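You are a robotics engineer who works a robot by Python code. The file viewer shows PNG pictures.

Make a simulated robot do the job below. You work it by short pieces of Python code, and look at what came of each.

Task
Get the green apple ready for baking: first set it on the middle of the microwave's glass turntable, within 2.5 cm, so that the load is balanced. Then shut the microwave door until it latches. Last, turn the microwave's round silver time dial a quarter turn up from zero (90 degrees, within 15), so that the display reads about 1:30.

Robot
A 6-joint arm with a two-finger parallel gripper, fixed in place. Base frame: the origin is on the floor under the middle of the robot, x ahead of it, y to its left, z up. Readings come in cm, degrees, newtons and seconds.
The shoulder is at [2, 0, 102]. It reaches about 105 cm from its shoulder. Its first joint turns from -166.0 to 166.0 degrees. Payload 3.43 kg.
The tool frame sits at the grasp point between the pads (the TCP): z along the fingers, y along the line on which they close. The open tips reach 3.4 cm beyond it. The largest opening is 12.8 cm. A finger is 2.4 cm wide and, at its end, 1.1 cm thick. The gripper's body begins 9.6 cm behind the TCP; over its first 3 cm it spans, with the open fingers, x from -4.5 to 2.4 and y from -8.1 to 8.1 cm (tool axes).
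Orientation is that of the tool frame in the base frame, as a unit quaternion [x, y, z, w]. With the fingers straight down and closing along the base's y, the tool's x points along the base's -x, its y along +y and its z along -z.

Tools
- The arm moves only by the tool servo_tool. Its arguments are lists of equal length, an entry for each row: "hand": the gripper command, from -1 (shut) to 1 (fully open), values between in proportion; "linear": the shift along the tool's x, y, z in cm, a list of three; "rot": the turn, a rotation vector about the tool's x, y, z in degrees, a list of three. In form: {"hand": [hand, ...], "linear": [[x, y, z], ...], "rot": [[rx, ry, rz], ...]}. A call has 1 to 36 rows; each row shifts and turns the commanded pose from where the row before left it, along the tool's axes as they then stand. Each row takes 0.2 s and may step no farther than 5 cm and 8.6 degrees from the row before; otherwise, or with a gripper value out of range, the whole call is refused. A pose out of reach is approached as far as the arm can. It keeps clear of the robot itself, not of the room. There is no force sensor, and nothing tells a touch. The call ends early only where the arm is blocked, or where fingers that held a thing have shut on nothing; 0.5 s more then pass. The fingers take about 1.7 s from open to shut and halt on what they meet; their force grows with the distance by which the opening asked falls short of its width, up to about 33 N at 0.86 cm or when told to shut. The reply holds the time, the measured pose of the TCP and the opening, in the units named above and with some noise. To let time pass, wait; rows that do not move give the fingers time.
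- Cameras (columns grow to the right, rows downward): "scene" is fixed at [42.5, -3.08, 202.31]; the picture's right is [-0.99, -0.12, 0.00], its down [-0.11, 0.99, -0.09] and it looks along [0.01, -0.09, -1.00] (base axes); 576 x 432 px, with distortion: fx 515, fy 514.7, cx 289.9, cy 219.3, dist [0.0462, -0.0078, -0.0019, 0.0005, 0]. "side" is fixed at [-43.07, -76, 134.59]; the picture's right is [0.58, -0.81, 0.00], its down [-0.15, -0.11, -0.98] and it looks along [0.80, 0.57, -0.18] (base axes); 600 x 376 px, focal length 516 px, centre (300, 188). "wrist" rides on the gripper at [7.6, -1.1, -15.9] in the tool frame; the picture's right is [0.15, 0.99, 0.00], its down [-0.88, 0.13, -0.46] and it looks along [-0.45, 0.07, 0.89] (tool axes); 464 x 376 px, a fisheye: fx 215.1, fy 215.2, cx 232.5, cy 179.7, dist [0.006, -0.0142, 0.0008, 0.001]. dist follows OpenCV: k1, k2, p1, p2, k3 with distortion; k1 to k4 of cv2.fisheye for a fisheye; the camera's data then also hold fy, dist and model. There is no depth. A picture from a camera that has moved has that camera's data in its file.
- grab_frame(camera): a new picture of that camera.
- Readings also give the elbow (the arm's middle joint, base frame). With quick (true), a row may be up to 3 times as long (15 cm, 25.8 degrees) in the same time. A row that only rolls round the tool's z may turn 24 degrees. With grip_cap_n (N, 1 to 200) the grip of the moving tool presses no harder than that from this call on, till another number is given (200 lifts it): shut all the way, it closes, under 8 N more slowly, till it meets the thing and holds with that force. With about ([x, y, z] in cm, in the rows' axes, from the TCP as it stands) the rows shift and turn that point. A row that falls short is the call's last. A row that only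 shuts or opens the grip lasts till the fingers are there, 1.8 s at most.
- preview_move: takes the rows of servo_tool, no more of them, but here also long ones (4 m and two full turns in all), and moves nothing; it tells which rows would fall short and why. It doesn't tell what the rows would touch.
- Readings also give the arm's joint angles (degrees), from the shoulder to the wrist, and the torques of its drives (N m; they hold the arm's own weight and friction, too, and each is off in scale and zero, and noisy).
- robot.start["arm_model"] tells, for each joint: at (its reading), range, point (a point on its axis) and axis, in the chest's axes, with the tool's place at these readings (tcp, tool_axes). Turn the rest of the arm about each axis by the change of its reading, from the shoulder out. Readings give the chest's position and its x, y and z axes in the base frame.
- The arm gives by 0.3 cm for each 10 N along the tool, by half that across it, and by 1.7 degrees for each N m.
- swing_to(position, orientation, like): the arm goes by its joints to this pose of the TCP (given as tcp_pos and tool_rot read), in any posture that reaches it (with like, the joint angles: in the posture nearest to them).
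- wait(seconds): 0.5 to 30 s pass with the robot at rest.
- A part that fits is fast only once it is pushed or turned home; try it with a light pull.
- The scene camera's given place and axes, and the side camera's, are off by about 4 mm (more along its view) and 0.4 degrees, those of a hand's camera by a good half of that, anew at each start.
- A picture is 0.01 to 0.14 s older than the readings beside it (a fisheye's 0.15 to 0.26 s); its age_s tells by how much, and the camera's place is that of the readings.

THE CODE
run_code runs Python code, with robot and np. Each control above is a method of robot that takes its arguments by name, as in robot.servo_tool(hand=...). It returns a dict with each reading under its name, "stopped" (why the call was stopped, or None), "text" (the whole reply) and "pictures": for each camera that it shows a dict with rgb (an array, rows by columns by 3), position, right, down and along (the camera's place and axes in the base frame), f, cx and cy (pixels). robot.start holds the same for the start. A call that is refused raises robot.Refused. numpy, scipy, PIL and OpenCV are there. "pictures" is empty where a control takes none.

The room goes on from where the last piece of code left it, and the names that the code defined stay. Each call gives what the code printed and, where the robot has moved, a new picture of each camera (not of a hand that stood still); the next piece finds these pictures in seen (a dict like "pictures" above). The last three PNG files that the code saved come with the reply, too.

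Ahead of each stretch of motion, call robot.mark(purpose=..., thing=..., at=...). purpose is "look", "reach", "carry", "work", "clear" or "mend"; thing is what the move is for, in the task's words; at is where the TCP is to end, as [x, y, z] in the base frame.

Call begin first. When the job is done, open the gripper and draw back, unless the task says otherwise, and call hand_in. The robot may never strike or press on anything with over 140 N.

Request:
begin()

```text
The code runs in /workdir/runs/start0.
time: 0.0
tcp_pos: [37.92, 1.07, 128.45]
tool_rot: [-0.001, 1.0, -0.001, 0.001]
gripper_width: 12.81
joint angles: [-1.8, -9.7, 0.0, 88.4, 0.0, 101.2, 1.8]
joint torques: [-0.19, -9.73, -0.25, -8.69, -0.02, 0.0, 0.11]
elbow: [-0.68, 0.05, 141.84]
chest position: [-0.01, 0.08, 101.78]
chest axes: [[1.0, 0.0, -0.0002], [0.0, 1.0, 0.0], [0.0002, 0.0, 1.0]]
at 0 s; pictures: scene, wrist, side
```

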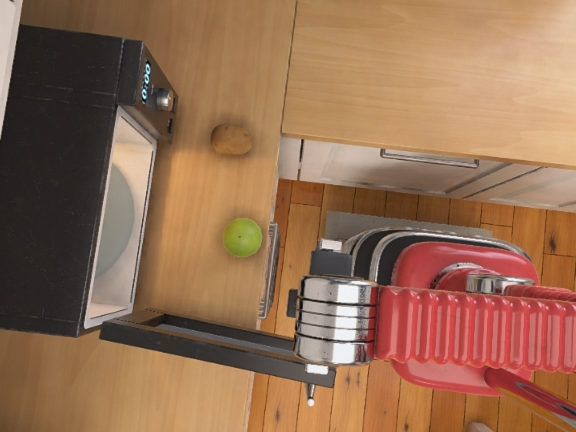

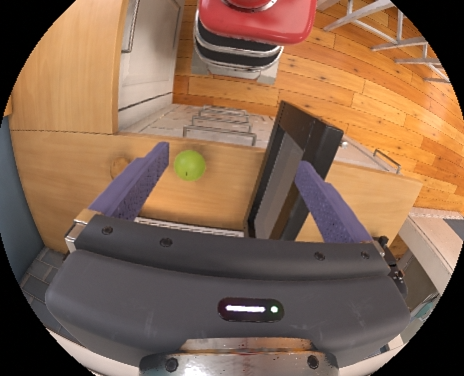

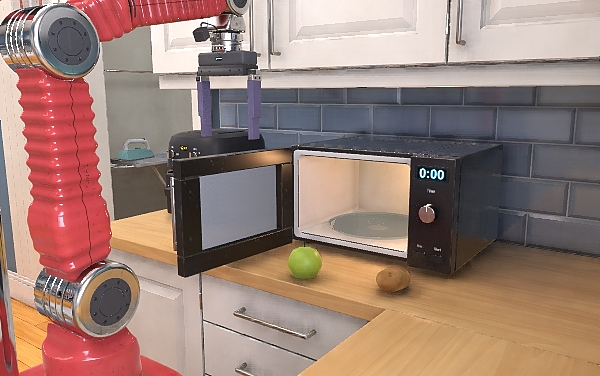

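```python
import cv2, json
from PIL import Image
S=robot.start
for k,v in S.items():
    if k!='pictures': print(k,v)
for k,p in S['pictures'].items():
    print(k,{a:(b if a!='rgb' else b.shape) for a,b in p.items()})
def save(p,name,box=None,sc=3):
    im=Image.fromarray(np.array(p['rgb'],dtype=np.uint8))
    if box: im=im.crop(box)
    im=im.resize((int(im.width*sc),int(im.height*sc)),Image.BICUBIC); im.save(name)
save(S['pictures']['scene'],'a.png',(0,0,360,432),3)
save(S['pictures']['side'],'b.png',(150,110,530,310),4)
save(S['pictures']['wrist'],'c.png',None,3)
```

```text
stopped None
text time: 0.0
tcp_pos: [37.92, 1.07, 128.45]
tool_rot: [-0.001, 1.0, -0.001, 0.001]
gripper_width: 12.81
joint angles: [-1.8, -9.7, 0.0, 88.4, 0.0, 101.2, 1.8]
joint torques: [-0.19, -9.73, -0.25, -8.69, -0.02, 0.0, 0.11]
elbow: [-0.68, 0.05, 141.84]
chest position: [-0.01, 0.08, 101.78]
chest axes: [[1.0, 0.0, -0.0002], [0.0, 1.0, 0.0], [0.0002, 0.0, 1.0]]
time 0.0
tcp_pos [37.92, 1.07, 128.45]
tool_rot [-0.001, 1.0, -0.001, 0.001]
gripper_width 12.81
joint angles [-1.8, -9.7, 0.0, 88.4, 0.0, 101.2, 1.8]
joint torques [-0.19, -9.73, -0.25, -8.69, -0.02, 0.0, 0.11]
elbow [-0.68, 0.05, 141.84]
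chest position [-0.01, 0.08, 101.78]
chest axes [[1.0, 0.0, -0.0002], [0.0, 1.0, 0.0], [0.0002, 0.0, 1.0]]
arm_model {'at': [-1.8, -9.72, 0.0, 88.43, -0.01, 101.21, 1.84], 'range': [[-164.0, 164.0], [-84.0, 118.0], [0.0, 0.0], [2.0, 147.0], [-164.0, 164.0], [-115.0, 115.0], [-172.0, 172.0]], 'point': [[1.99, 0.0, -17.35], [1.98, 0.0, 0.15], [-0.04, -0.07, 11.93], [-0.8, -0.09, 40.09], [11.01, 0.28, 46.54], [37.77, 1.12, 51.89], [37.79, 1.12, 44.89]], 'axis': [[0.0002, 0.0, -1.0], [-0.0313, 0.9995, 0.0], [0.0, 0.0, 0.0], [-0.0313, 0.9995, 0.0], [0.9801, 0.0307, 0.196], [-0.0313, 0.9995, -0.0001], [0.0016, -0.0001, -1.0]], 'slides': [False, False, False, False, False, False, False], 'tcp': [37.82, 1.12, 26.79], 'tool_axes': [[-1.0, 0.0009, -0.0016], [0.0009, 1.0, -0.0001], [0.0016, -0.0001, -1.0]]}
scene {'position': array([ 42.5 ,  -3.08, 202.31]), 'right': array([-0.9934, -0.1151,  0.    ]), 'down': array([-0.1147,  0.9896, -0.0865]), 'along': array([ 0.01  , -0.0859, -0.9963]), 'f': 515.0, 'cx': 289.9, 'cy': 219.3, 'fy': 514.7, 'dist': array([ 0.0462, -0.0078, -0.0019,  0.0005,  0.    ]), 'model': 'radial', 'age_s': 0.059, 'rgb': (432, 576, 3)}
wrist {'position': array([3.0280e+01, 7.0000e-02, 1.4439e+02]), 'right': array([-1.461e-01,  9.892e-01,  2.000e-04]), 'down': array([0.8799, 0.1298, 0.4571]), 'along': array([ 0.4521,  0.0669, -0.8894]), 'f': 215.1, 'cx': 232.5, 'cy': 179.7, 'fy': 215.2, 'dist': array([ 0.006 , -0.0142,  0.0008,  0.001 ]), 'model': 'fisheye', 'age_s': 0.179, 'rgb': (376, 464, 3)}
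side {'position': array([-43.07, -76.  , 134.59]), 'right': array([ 0.5844, -0.8115,  0.    ]), 'down': array([-0.1481, -0.1066, -0.9832]), 'along': array([ 0.7979,  0.5745, -0.1825]), 'f': 516.5, 'cx': 300.0, 'cy': 188.0, 'age_s': 0.064, 'rgb': (376, 600, 3)}
at 0 s; pictures: a.png, b.png, c.png
```

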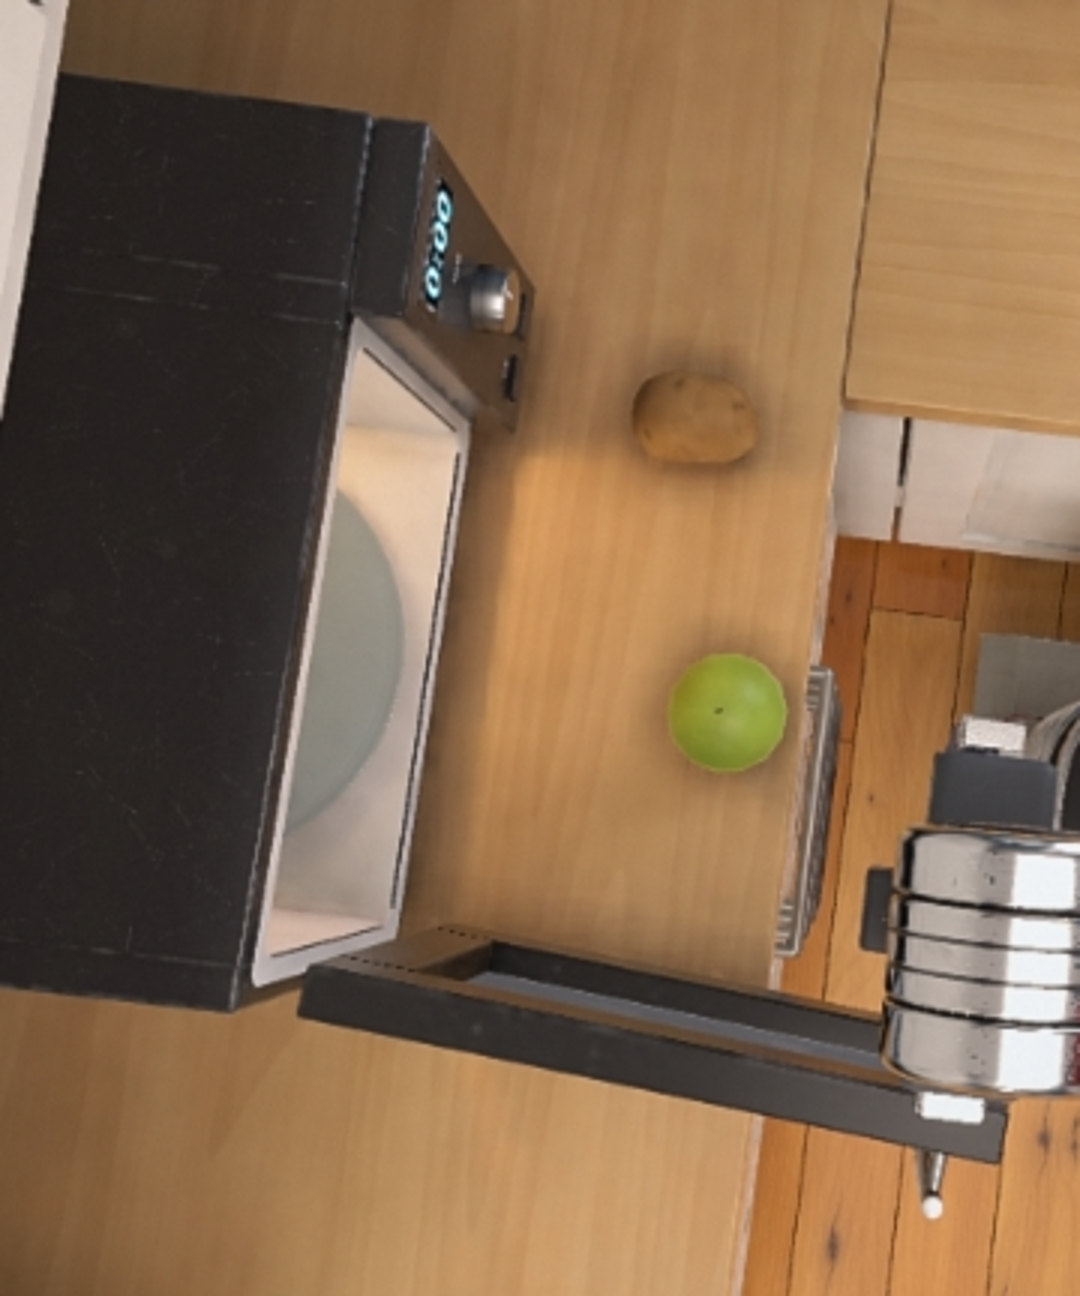

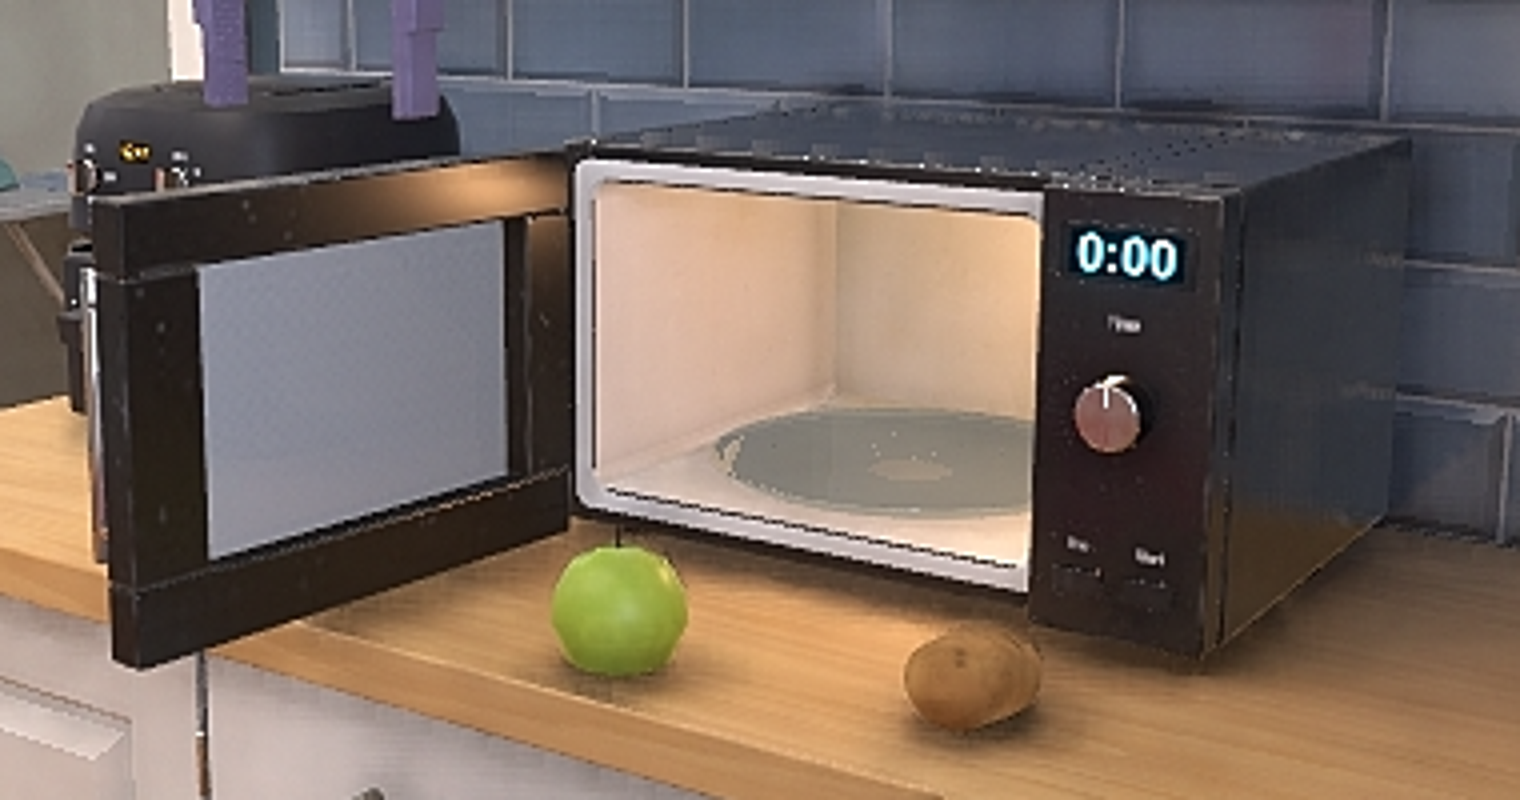

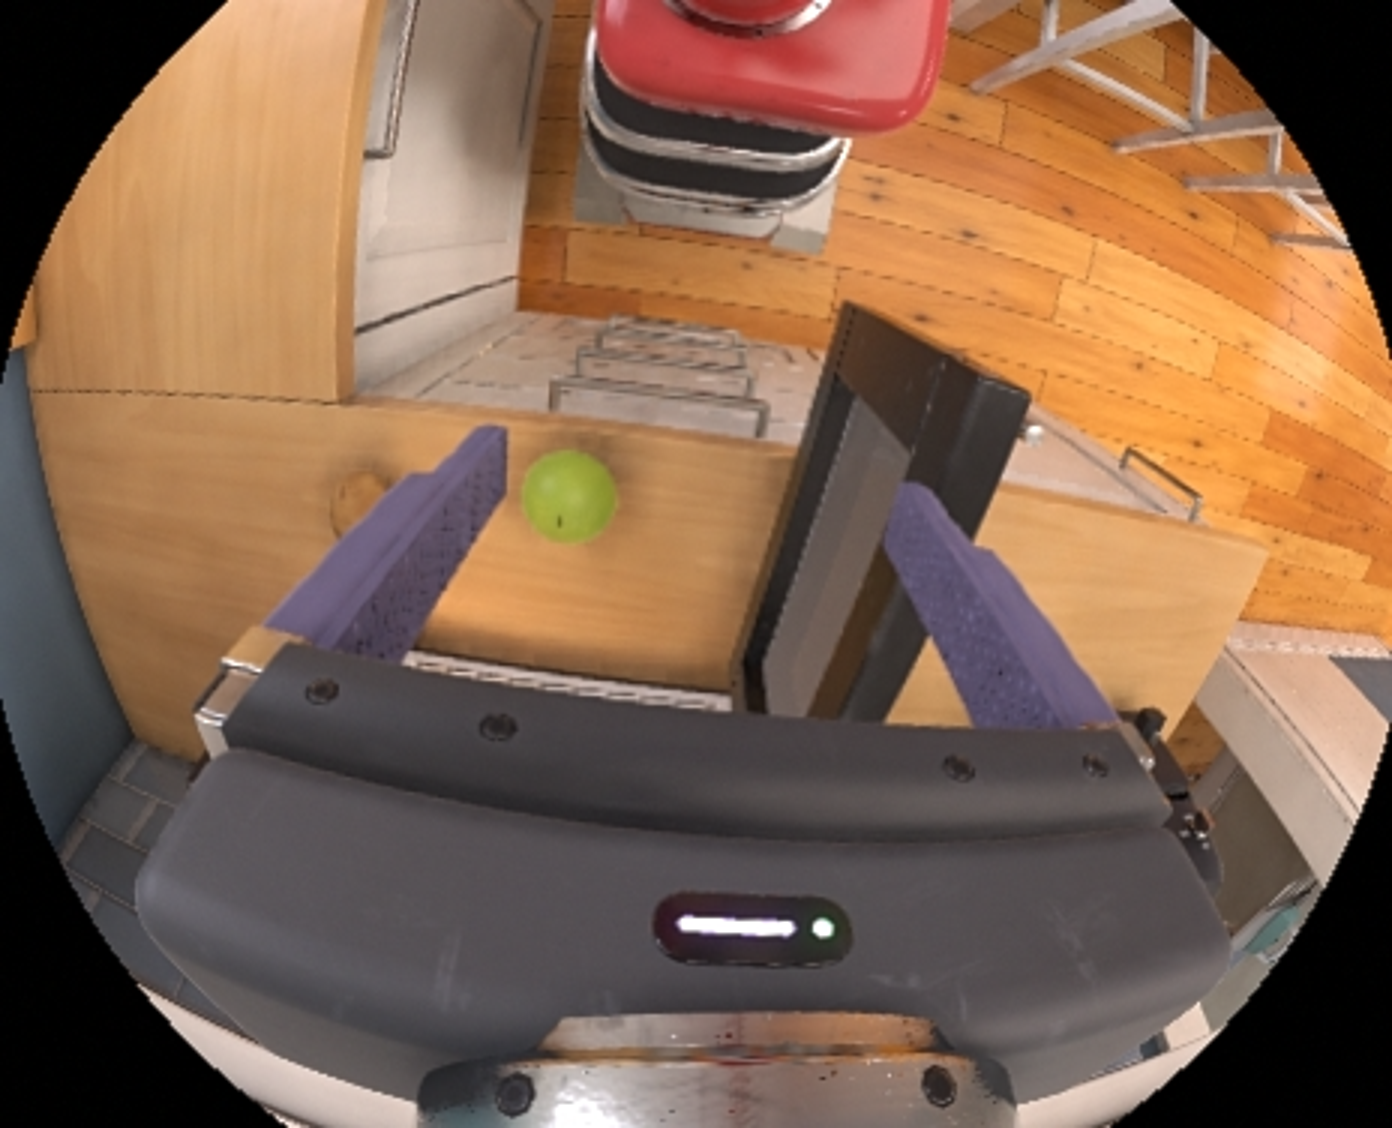

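```python
from scipy.spatial.transform import Rotation as Rot, Slerp
np.set_printoptions(precision=2,suppress=True,linewidth=150)
def KD(p):
    K=np.array([[p['f'],0,p['cx']],[0,p.get('fy',p['f']),p['cy']],[0,0,1.]])
    return K,np.array(p.get('dist',np.zeros(5)),float)
def CR(p): return np.array([p['right'],p['down'],p['along']],float)
def ray(p,uv):
    K,D=KD(p); a=np.array(uv,float).reshape(1,1,2)
    n=(cv2.fisheye.undistortPoints(a,K,D) if p.get('model')=='fisheye' else cv2.undistortPoints(a,K,D)).ravel()
    d=CR(p).T@np.array([n[0],n[1],1]); return np.array(p['position'],float),d/np.linalg.norm(d)
def proj(p,X):
    K,D=KD(p); X=np.atleast_2d(np.array(X,float)); c=(X-p['position'])@CR(p).T
    if p.get('model')=='fisheye': r,_=cv2.fisheye.projectPoints(c.reshape(-1,1,3),np.zeros(3),np.zeros(3),K,D)
    else: r,_=cv2.projectPoints(c.reshape(-1,1,3),np.zeros(3),np.zeros(3),K,D)
    return r.reshape(-1,2)
def tri(*obs):
    A=np.zeros((3,3));b=np.zeros(3);rs=[ray(p,uv) for p,uv in obs]
    for o,d in rs:
        M=np.eye(3)-np.outer(d,d);A+=M;b+=M@o
    X=np.linalg.solve(A,b)
    return X,np.array([np.linalg.norm(np.cross(X-o,d)) for o,d in rs])
def onz(p,uv,z):
    o,d=ray(p,uv); return o+d*(z-o[2])/d[2]
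def avg(cam,n=8):
    ps=[robot.grab_frame(camera=cam)['pictures'][cam] for i in range(n)]
    p=dict(ps[-1]); p['rgb']=np.mean([q['rgb'] for q in ps],0); return p
sc0=avg('scene');sd0=avg('side');wr0=avg('wrist')
def zoom(p,name,box,sc,gamma=1,pts=None,grid=10):
    a=np.array(p['rgb'],float); a=(255*(a/255)**gamma).clip(0,255).astype(np.uint8)
    x0,y0,x1,y1=box
    im=cv2.resize(a[y0:y1,x0:x1],None,fx=sc,fy=sc,interpolation=cv2.INTER_CUBIC)
    f=lambda u,v:(int(round((u-x0+.5)*sc-.5)),int(round((v-y0+.5)*sc-.5)))
    if grid:
        for u in range((x0//grid+1)*grid,x1,grid):
            X=f(u,0)[0]; cv2.line(im,(X,0),(X,8),(255,255,0),1); cv2.putText(im,str(u),(X-12,20),0,0.38,(255,255,0),1)
        for v in range((y0//grid+1)*grid,y1,grid):
            Y=f(0,v)[1]; cv2.line(im,(0,Y),(8,Y),(255,255,0),1); cv2.putText(im,str(v),(10,Y+4),0,0.38,(255,255,0),1)
    if pts is not None:
        for u,v in pts:
            if abs(u)<3000 and abs(v)<3000: cv2.circle(im,f(u,v),2,(255,0,0),-1)
    Image.fromarray(im).save(name)
zoom(sc0,'a.png',(70,25,210,190),8,0.7)
zoom(sc0,'b.png',(60,200,350,420),5,0.7)
zoom(sd0,'c.png',(280,130,480,300),7,0.7)
```

```text
at 0 s; pictures: a.png, b.png, c.png
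```

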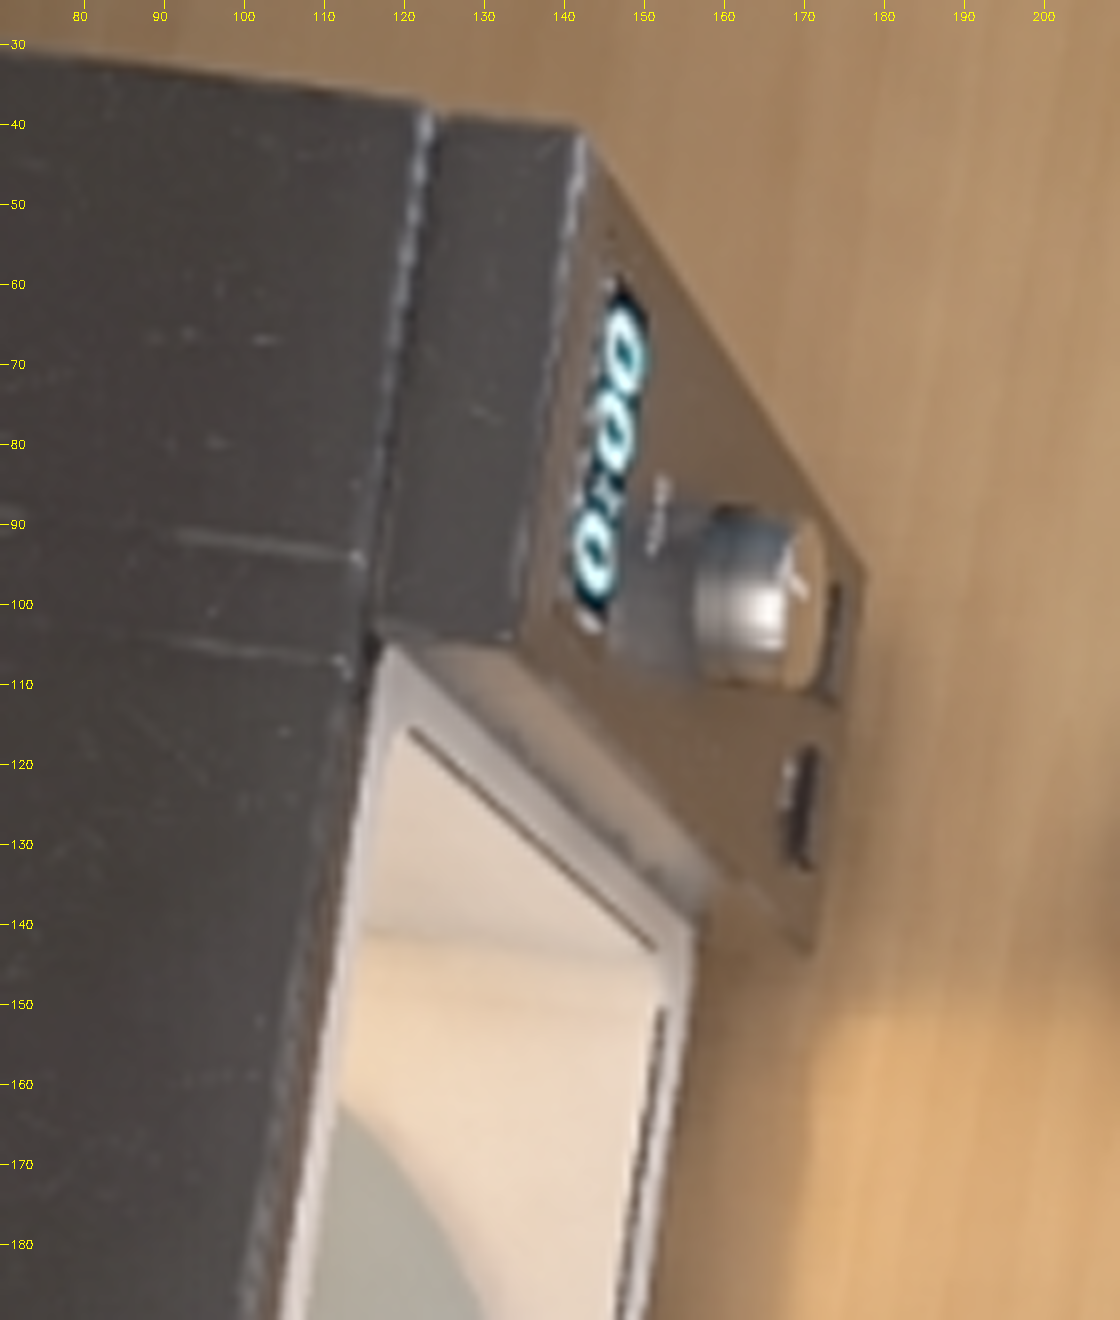

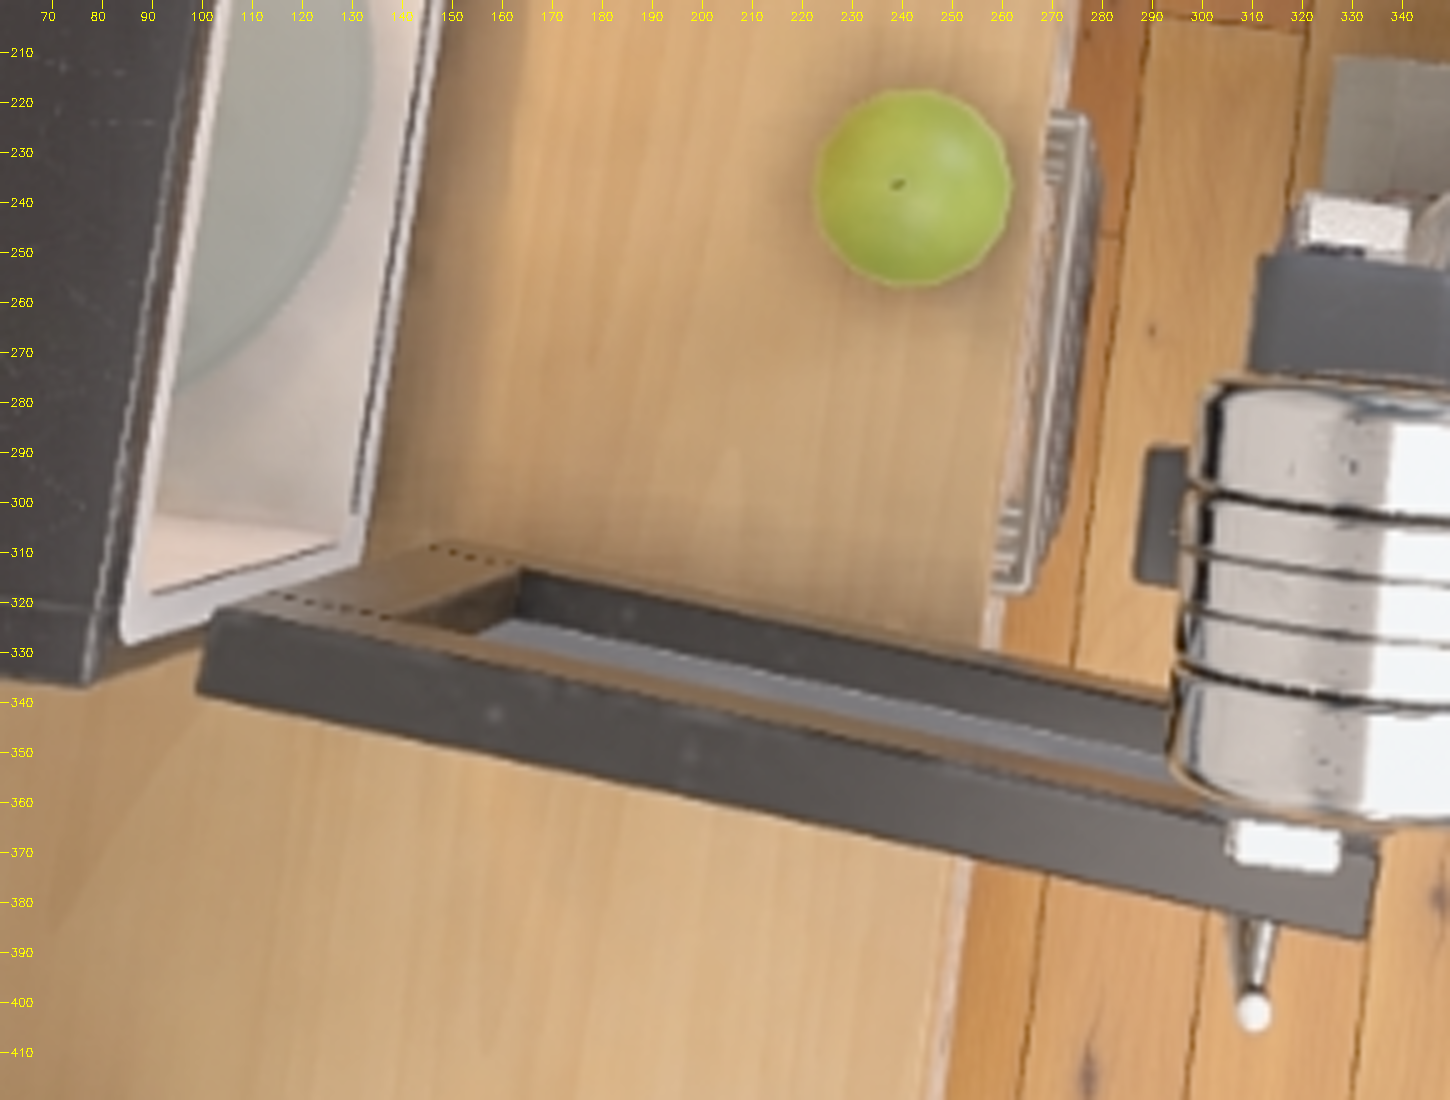

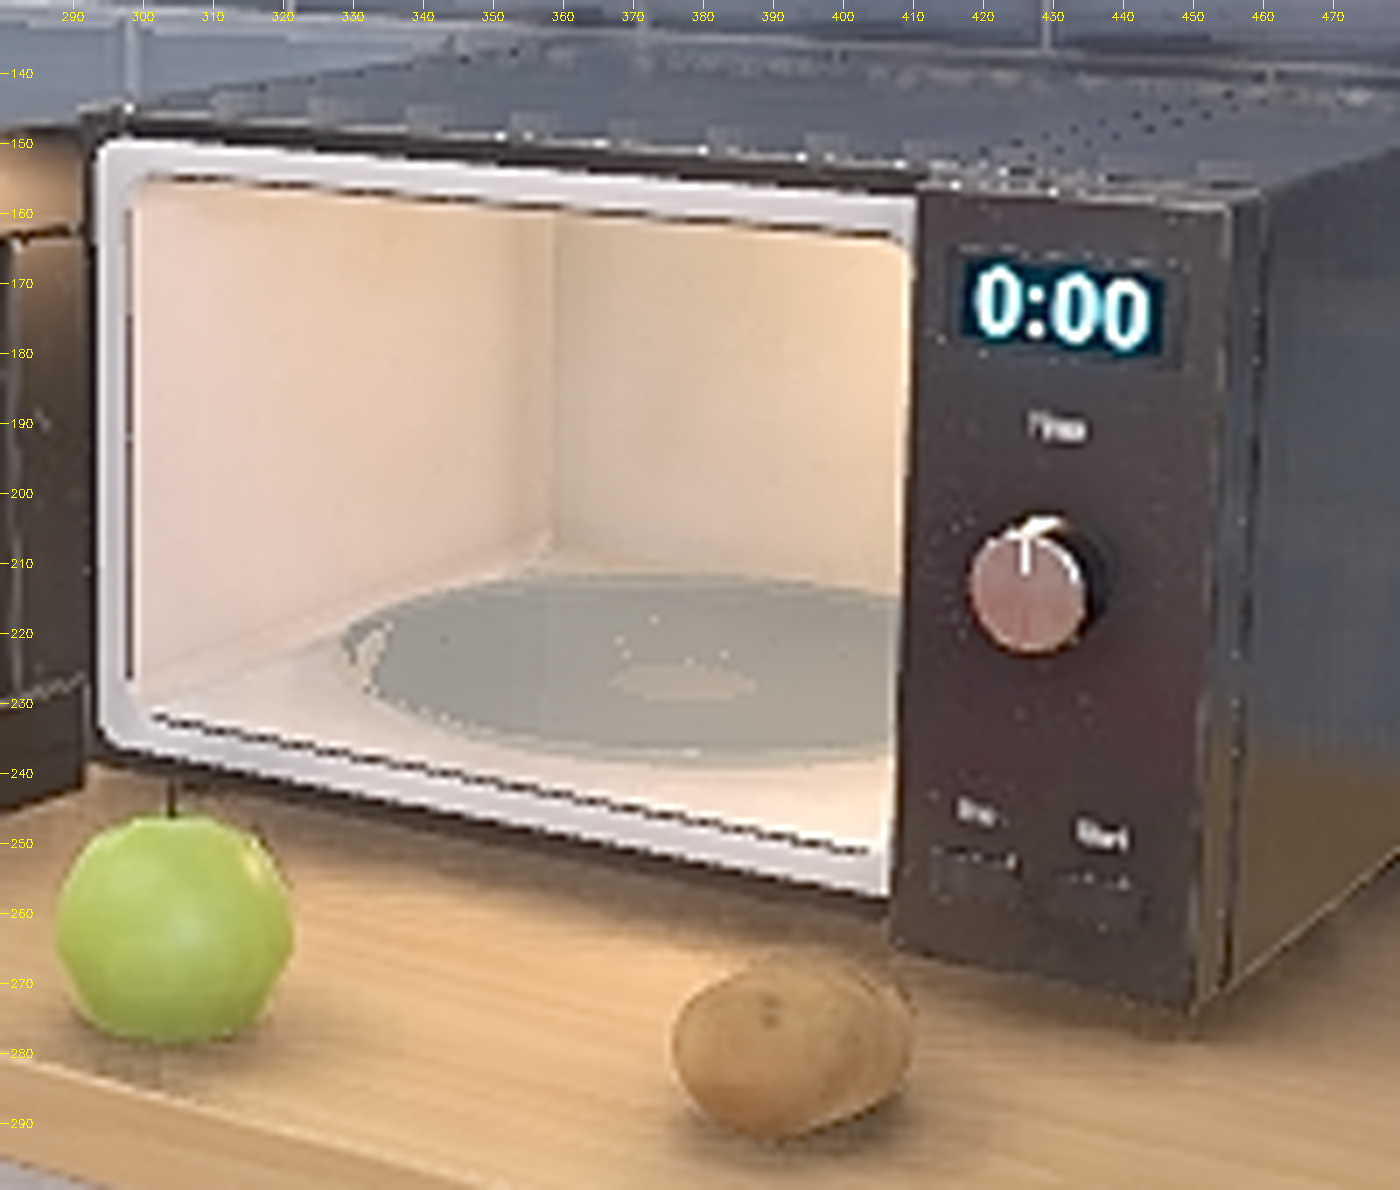

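```python
P={
'apple':((242.1,237.0),(304.4,262.3)),
'stem top':((238.5,236.5),(304,242)),
'panel TR':((142.4,40.8),(454.8,159.3)),
'panel TL':((133.8,105.5),(410.5,156.8)),
'panel BR':((177.8,96),(449.8,274.5)),
'panel BL':((171,143.5),(406.8,265)),
'dial face':((169.7,100),(426.5,214)),
'white TL':((84,328.5),(293.5,149.5)),
'white BL':((131.5,312),(293.8,236)),
'door top in':((335.5,370.5),(180.5,160.7)),
'door top out':((332.7,387.3),(173,160)),
'potato':((231,139),(393,279)),
'counter corner':((281.5,132.5),(385.5,309)),
}
for k,(a,b) in P.items(): print(k,*tri((sc0,a),(sd0,b)))
print(tri((sc0,P['apple'][0]),(sd0,P['apple'][1]),(wr0,(189.4,165.2))))
print(tri((sd0,P['apple'][1]),(wr0,(189.4,165.2))))
zoom(sd0,'a.png',(150,130,310,300),7,0.6)
zoom(sd0,'b.png',(0,0,310,300),4,0.7,grid=20)
zoom(wr0,'c.png',(160,80,380,260),6,0.7)
```

```text
apple [53.22 -7.69 94.61] [0.22 0.22]
stem top [53.44 -7.47 99.55] [0.18 0.18]
panel TR [ 70.86 -36.75 119.69] [0.1 0.1]
panel TL [ 70.94 -25.99 119.45] [0.18 0.18]
panel BR [ 71.1  -36.78  92.38] [0.31 0.31]
panel BL [ 71.08 -26.05  92.61] [0.19 0.19]
dial face [ 68.77 -31.41 106.69] [0.22 0.22]
white TL [ 73.94  10.7  118.62] [0.15 0.15]
white BL [74.13 10.61 93.29] [0.01 0.01]
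door top in [ 33.72  12.39 119.66] [0.3 0.3]
door top out [ 33.87  15.01 119.6 ] [0.28 0.28]
potato [ 58.28 -28.42  93.38] [0.23 0.23]
counter corner [ 47.82 -31.8   90.81] [0.3 0.3]
(array([53.18, -7.69, 94.58]), array([0.19, 0.25, 0.08]))
(array([53.22, -7.79, 94.58]), array([0.16, 0.16]))
at 0 s; pictures: a.png, b.png, c.png
```

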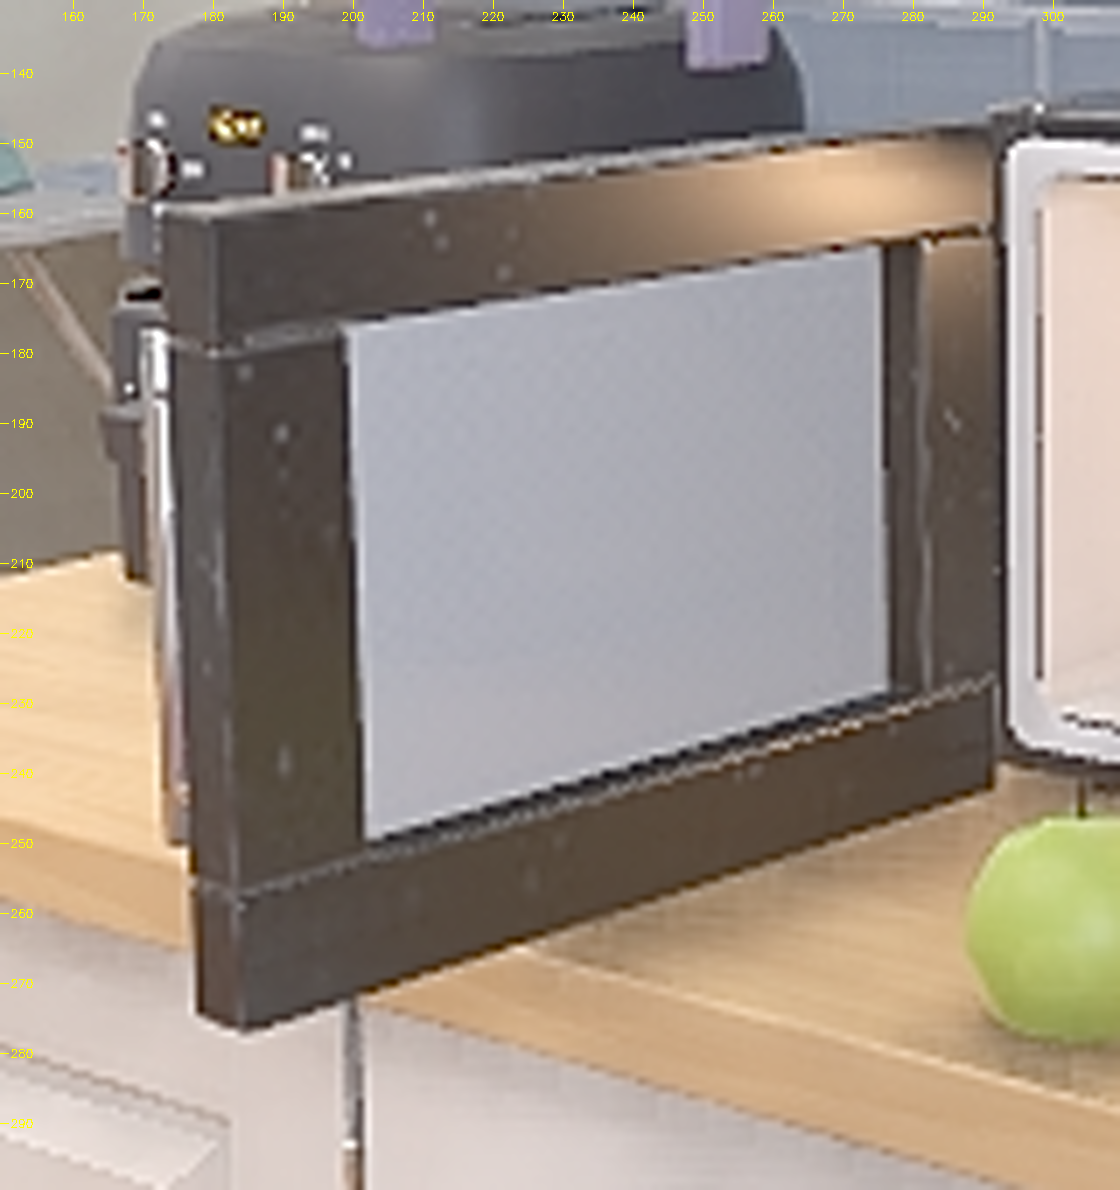

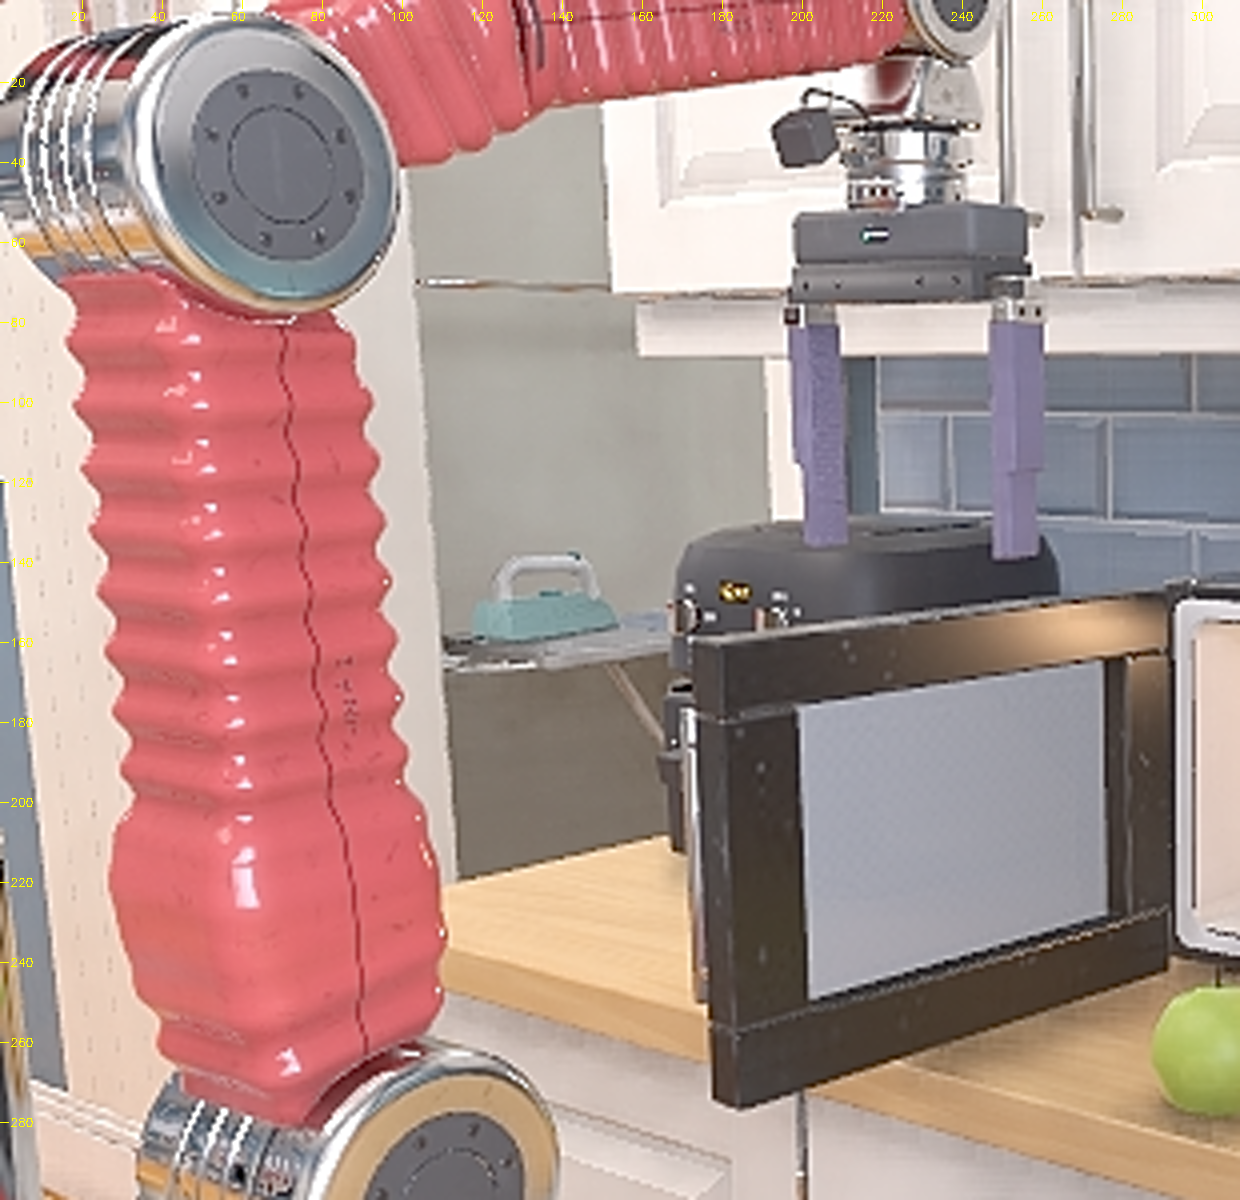

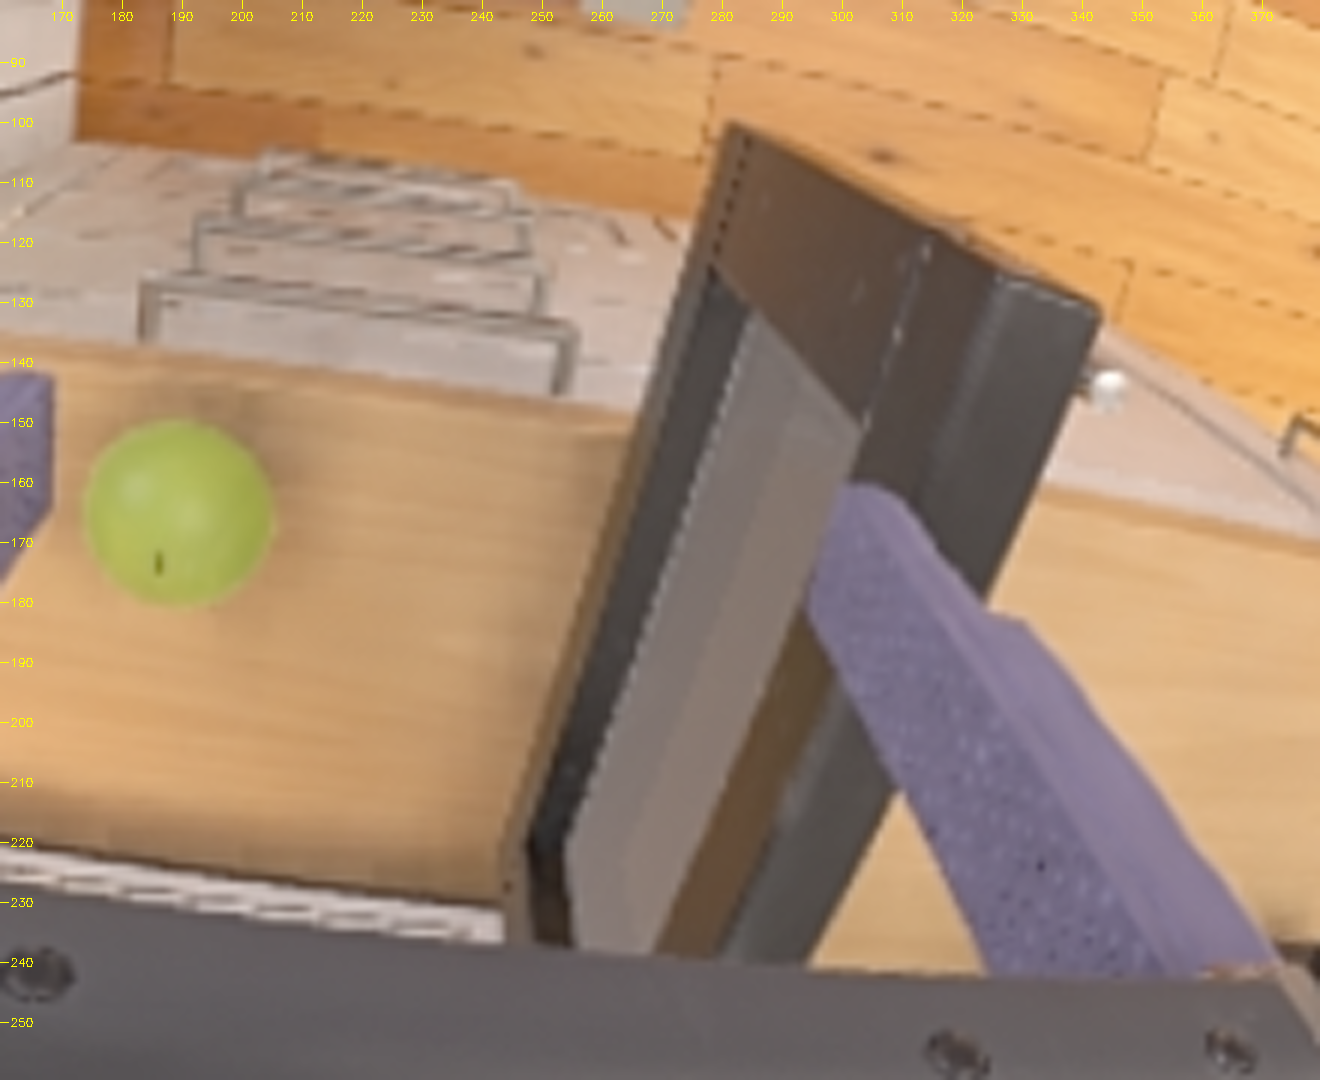

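```python
from scipy.optimize import least_squares
def onx(p,uv,x):
    o,d=ray(p,uv); return o+d*(x-o[0])/d[0]
for n,uv in dict(TL=(298.5,155),BL=(298.3,231.5),TR=(408,163.5),BR=(404,251.5)).items(): print('opening',n,onx(sd0,uv,74))
for n,uv in dict(TL=(90,318.5),BL=(129,307.5),TR=(120.7,115.5),BR=(153.2,144.5)).items(): print('opening sc',n,onx(sc0,uv,74))
for n,uv in dict(hin=(102.5,321.8),hout=(98.8,338),fin=(335.5,370.5),fout=(332.7,387.3),bodyFL=(77.5,337),bodyFR=(123.5,37.5)).items(): print('door',n,onz(sc0,uv,119.6))
print('handle',tri((sc0,(310.4,402)),(wr0,(344.5,144.7)),(sd0,(172.5,177))))
print('doorbot',tri((wr0,(281.5,99.5)),(sd0,(184.7,277))))
scp=[(112,162.5),(118,168),(124,176),(130,188.5),(133.8,206),(133.5,222),(130,237),(122,253),(112,265),(102,273.5),(95,277.7)]
sdp=[(328.3,222),(334,217),(345,213.3),(360,211.5),(380,211.8),(400,213.7),(408,215),(333,229),(345,234.5),(360,237.8),(380,239.4),(400,238.7),(407,237.6)]
def res(v):
    return [np.linalg.norm(onz(p,uv,v[2])[:2]-v[:2])-v[3] for p,l in((sc0,scp),(sd0,sdp)) for uv in l]
r=least_squares(res,[88,-8,96,14]);print(r.x,r.fun)
for z in (94.5,95,95.5,96): print(z,onz(sd0,(377,227),z),onz(sd0,(358.5,207),z))
th=np.linspace(0,2*np.pi,50);C=np.c_[r.x[0]+r.x[3]*np.cos(th),r.x[1]+r.x[3]*np.sin(th),th*0+r.x[2]]
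zoom(sd0,'a.png',(310,195,420,260),12,1.5,proj(sd0,C))
zoom(sc0,'b.png',(70,130,170,330),6,1.5,proj(sc0,C))
```

```text
opening TL [ 74.     8.81 117.2 ]
opening BL [74.    8.9  94.95]
opening TR [ 74.   -24.24 117.43]
opening BR [ 74.   -24.08  95.01]
opening sc TL [ 74.    9.5 116.3]
opening sc BL [74.    9.43 95.93]
opening sc TR [ 74.   -24.8  115.95]
opening sc BR [ 74.   -24.7   95.13]
door hin [ 70.78   9.31 119.6 ]
door hout [ 70.97  11.85 119.6 ]
door fin [ 33.49  12.62 119.6 ]
door fout [ 33.66  15.21 119.6 ]
door bodyFL [ 74.28  12.06 119.6 ]
door bodyFR [ 73.97 -36.85 119.6 ]
handle (array([ 36.68,  18.78, 114.95]), array([0.24, 0.09, 0.27]))
doorbot (array([33.62, 12.34, 92.5 ]), array([0.17, 0.17]))
[91.76 -7.96 96.02 15.98] [-0.47 -0.24 -0.07  0.06  0.16  0.23  0.26  0.21  0.08 -0.03 -0.15 -0.78 -0.44  0.44  0.77  0.11 -0.19 -0.21 -0.74  0.11  0.63  0.57  0.07 -0.39]
94.5 [93.38 -6.44 94.5 ] [114.35  11.76  94.5 ]
95 [91.68 -7.31 95.  ] [112.39  10.66  95.  ]
95.5 [89.98 -8.17 95.5 ] [110.42   9.57  95.5 ]
96 [88.28 -9.04 96.  ] [108.46   8.47  96.  ]
at 0 s; pictures: a.png, b.png
```

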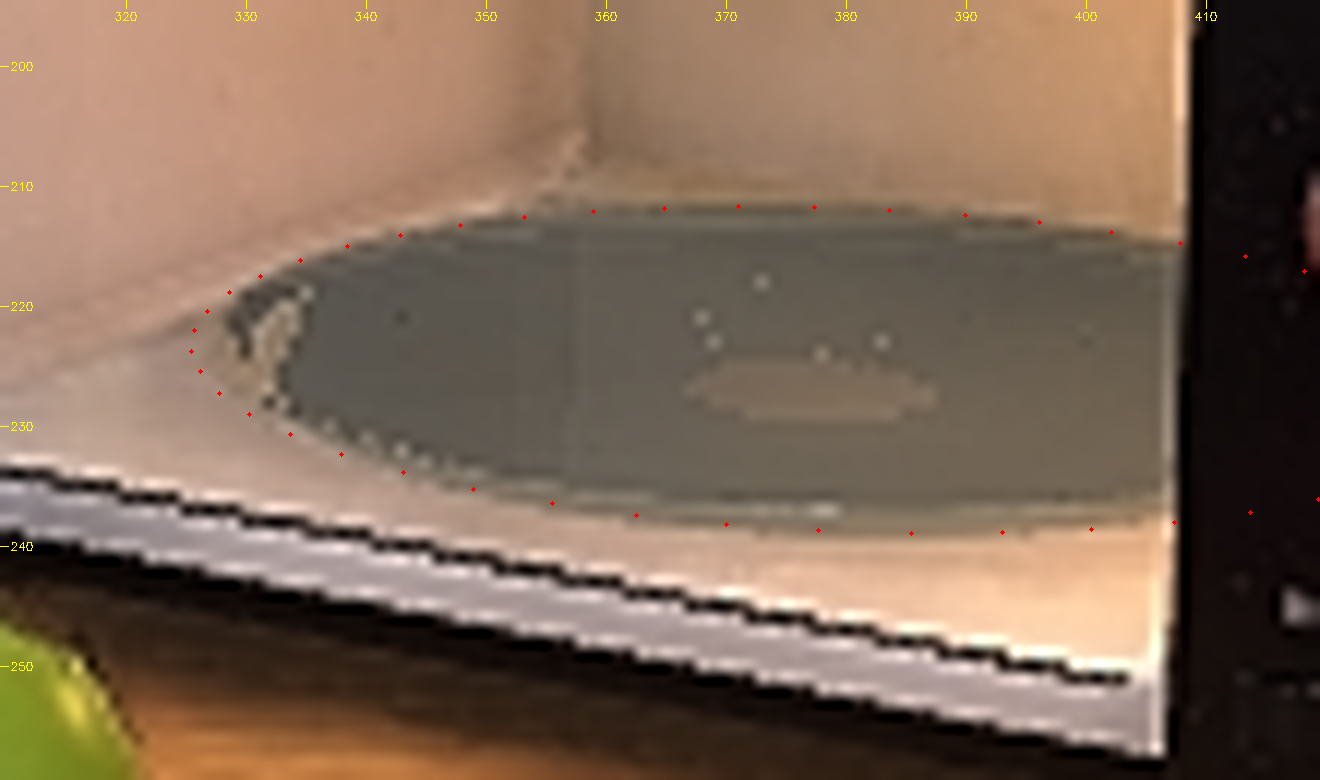

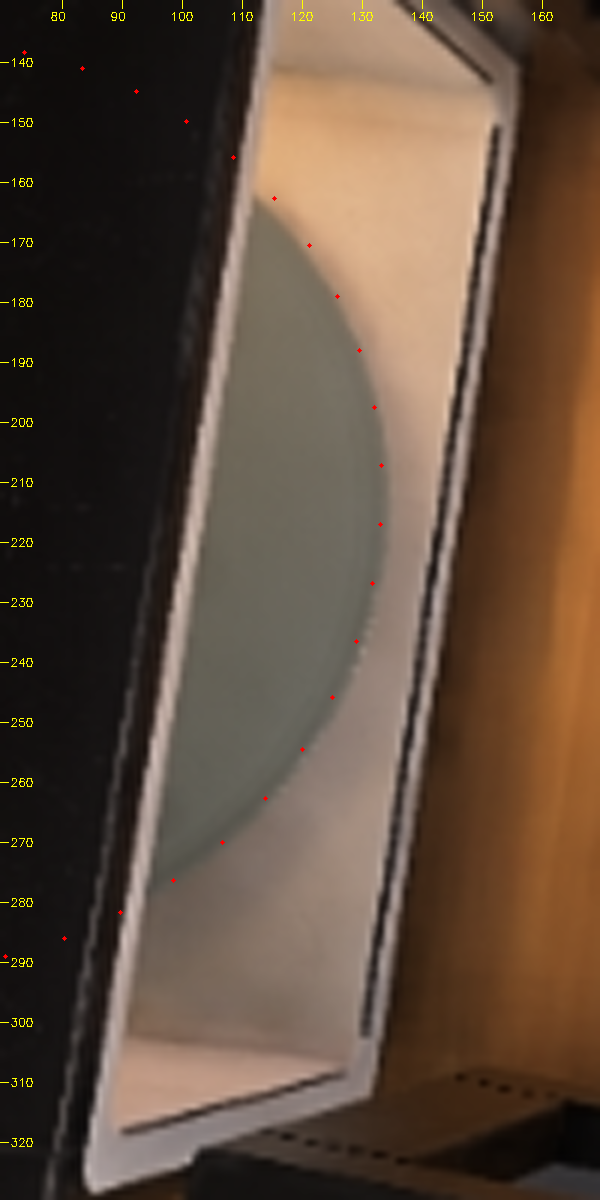

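```python
def res(v):
    o=[np.linalg.norm(onz(sc0,uv,v[2]-0.8)[:2]-v[:2])-v[3] for uv in scp]
    o+=[np.linalg.norm(onz(sd0,uv,v[2])[:2]-v[:2])-v[3] for uv in sdp[:7]]
    o+=[np.linalg.norm(onz(sd0,uv,v[4])[:2]-v[:2])-v[3] for uv in sdp[7:]]
    return o
r=least_squares(res,[88,-8,96,14,95.5]);print(r.x,r.fun)
AM=S['arm_model'];CH=np.array([0,0,101.75])
def fk(q,allp=False):
    R=np.eye(3);t=np.zeros(3);pts=[]
    for i in range(7):
        a=np.array(AM['axis'][i]);p=np.array(AM['point'][i]);pts.append(R@p+t+CH)
        if np.linalg.norm(a)<.5: continue
        Ri=Rot.from_rotvec(a/np.linalg.norm(a)*np.radians(q[i]-AM['at'][i])).as_matrix()
        t=t+R@(p-Ri@p);R=R@Ri
    P_=R@np.array(AM['tcp'])+t+CH;RR=Rot.from_matrix(R@np.array(AM['tool_axes']).T)
    return (P_,RR,pts) if allp else (P_,RR)
def ik(p,R,q0):
    idx=[0,1,3,4,5,6]
    def f(v):
        q=np.zeros(7);q[idx]=v;a,b=fk(q);return np.r_[a-p,(b*R.inv()).as_rotvec()*30]
    r=least_squares(f,np.array(q0,float)[idx]);q=np.zeros(7);q[idx]=r.x;return q
def ori(yaw,pitch,roll=0):
    # pitch: degrees below the horizontal
    return Rot.from_euler('z',yaw,degrees=True)*Rot.from_euler('y',90+pitch,degrees=True)*Rot.from_euler('z',roll,degrees=True)
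cur=[np.array([37.88,1.1,128.48]),fk(AM['at'])[1]]; last=S
def rows_of(poses,hands,start=None):
    p,R=start or cur;L=[];W=[]
    for p2,R2 in poses:
        L.append(R.inv().apply(np.array(p2)-p).tolist());W.append(np.degrees((R.inv()*R2).as_rotvec()).tolist());p,R=np.array(p2),R2
    if np.isscalar(hands): hands=[hands]*len(L)
    return dict(hand=[float(h) for h in hands],linear=L,rot=W)
def go(poses,hands,**k):
    global last
    rw=rows_of(poses,hands);last=robot.servo_tool(**rw,**k)
    cur[0],cur[1]=np.array(poses[-1][0],float),poses[-1][1]
    print(last['text']);print('stopped',last['stopped'],'err',np.array(last['tcp_pos'])-cur[0],np.degrees((Rot.from_quat(last['tool_rot'])*cur[1].inv()).as_rotvec()))
    return last
def check(poses,hands=1,every=2):
    rw=rows_of(poses,hands);print('n',len(poses),'max step',np.linalg.norm(rw['linear'],axis=1).max(),np.linalg.norm(rw['rot'],axis=1).max())
    q=last['joint angles']
    for i,(p,R) in enumerate(poses):
        q=ik(p,R,q)
        if i%every==0 or i==len(poses)-1: print(i,np.array(p),q.round(0),'wrist',fk(q,True)[2][5].round(1))
    print(robot.preview_move(**rw)['text'])
def ease(t): t=np.clip(t,0,1); return t*t*(3-2*t)
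def bez(cp,s):
    cp=[np.array(c,float) for c in cp]
    while len(cp)>1: cp=[a*(1-s)+b*s for a,b in zip(cp,cp[1:])]
    return cp[0]
def sl(R0,R1,s): return R0*Rot.from_rotvec((R0.inv()*R1).as_rotvec()*np.clip(s,0,1))
A=np.array([53.2,-7.7,94.8]);Rg=ori(12,25)
n=18
path1=[(bez([cur[0],[47,-5,121],A+[0,0,14],A],ease((i+1)/n)),sl(cur[1],Rg,ease((i+1)/(n-2)))) for i in range(n)]
check(path1)
q=ik(A,Rg,[20,10,0,140,-40,-40,20]);print(q)
for x in (60,70,80,91):
    q=ik(np.array([x,-7.7,101]),Rg,q);print(q,fk(q,True)[2][5])
```

```text
[90.26 -8.06 96.71 14.66 95.95] [-0.17 -0.06 -0.03 -0.03 -0.03  0.02  0.11  0.19  0.24  0.32  0.33 -0.25 -0.45  0.1   0.34 -0.17 -0.08  0.12 -0.71 -0.23  0.21  0.28  0.11 -0.16]
n 18 max step 3.241468873189557 6.145743425462995
0 [ 38.12   0.94 128.28] [ -1. -10.   0.  89.   0. 100.   1.] wrist [ 37.8   0.9 153.4]
2 [ 39.86  -0.2  126.74] [  1. -11.   0.  93.   1.  93.  -2.] wrist [ 37.2  -0.5 151.7]
4 [ 42.71  -1.99 123.76] [  5. -14.   0. 100.   3.  79.  -7.] wrist [ 36.2  -2.8 148. ]
6 [ 45.96  -3.92 119.45] [ 10. -16.   0. 111.   9.  60. -17.] wrist [ 34.9  -5.5 141.9]
8 [ 48.96  -5.59 114.08] [ 14. -16.   0. 123.  23.  40. -35.] wrist [ 33.5  -8.1 133.7]
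10 [ 51.22  -6.76 108.19] [ 19. -12.   0. 133.  61.  25. -77.] wrist [ 32.3 -10.2 124.3]
12 [ 52.56  -7.41 102.51] [  22.   -4.    0.  141.  110.   30. -131.] wrist [ 31.5 -11.6 115.4]
14 [53.1  -7.66 97.88] [  23.    5.    0.  144.  129.   41. -154.] wrist [ 31.  -12.3 108.8]
16 [53.2  -7.7  95.17] [  23.   10.    0.  145.  133.   46. -160.] wrist [ 30.9 -12.4 105.8]
17 [53.2 -7.7 94.8] [  23.   11.    0.  145.  134.   46. -161.] wrist [ 31.  -12.4 105.4]
every row is in reach
[ 23.23  10.64   0.   144.98 -46.31 -46.32  19.23]
[ 19.17   8.58   0.   133.26 -53.4  -35.76  33.18] [ 37.75 -12.44 111.6 ]
[ 15.2   19.43   0.   117.4  -54.23 -30.71  37.78] [ 47.75 -12.44 111.6 ]
[ 12.57  30.54   0.    99.18 -61.87 -25.3   48.45] [ 57.75 -12.44 111.6 ]
[ 10.55  44.58   0.    74.27 -84.5  -20.44  74.17] [ 68.75 -12.44 111.6 ]
at 0 s; pictures: scene, wrist, side
```

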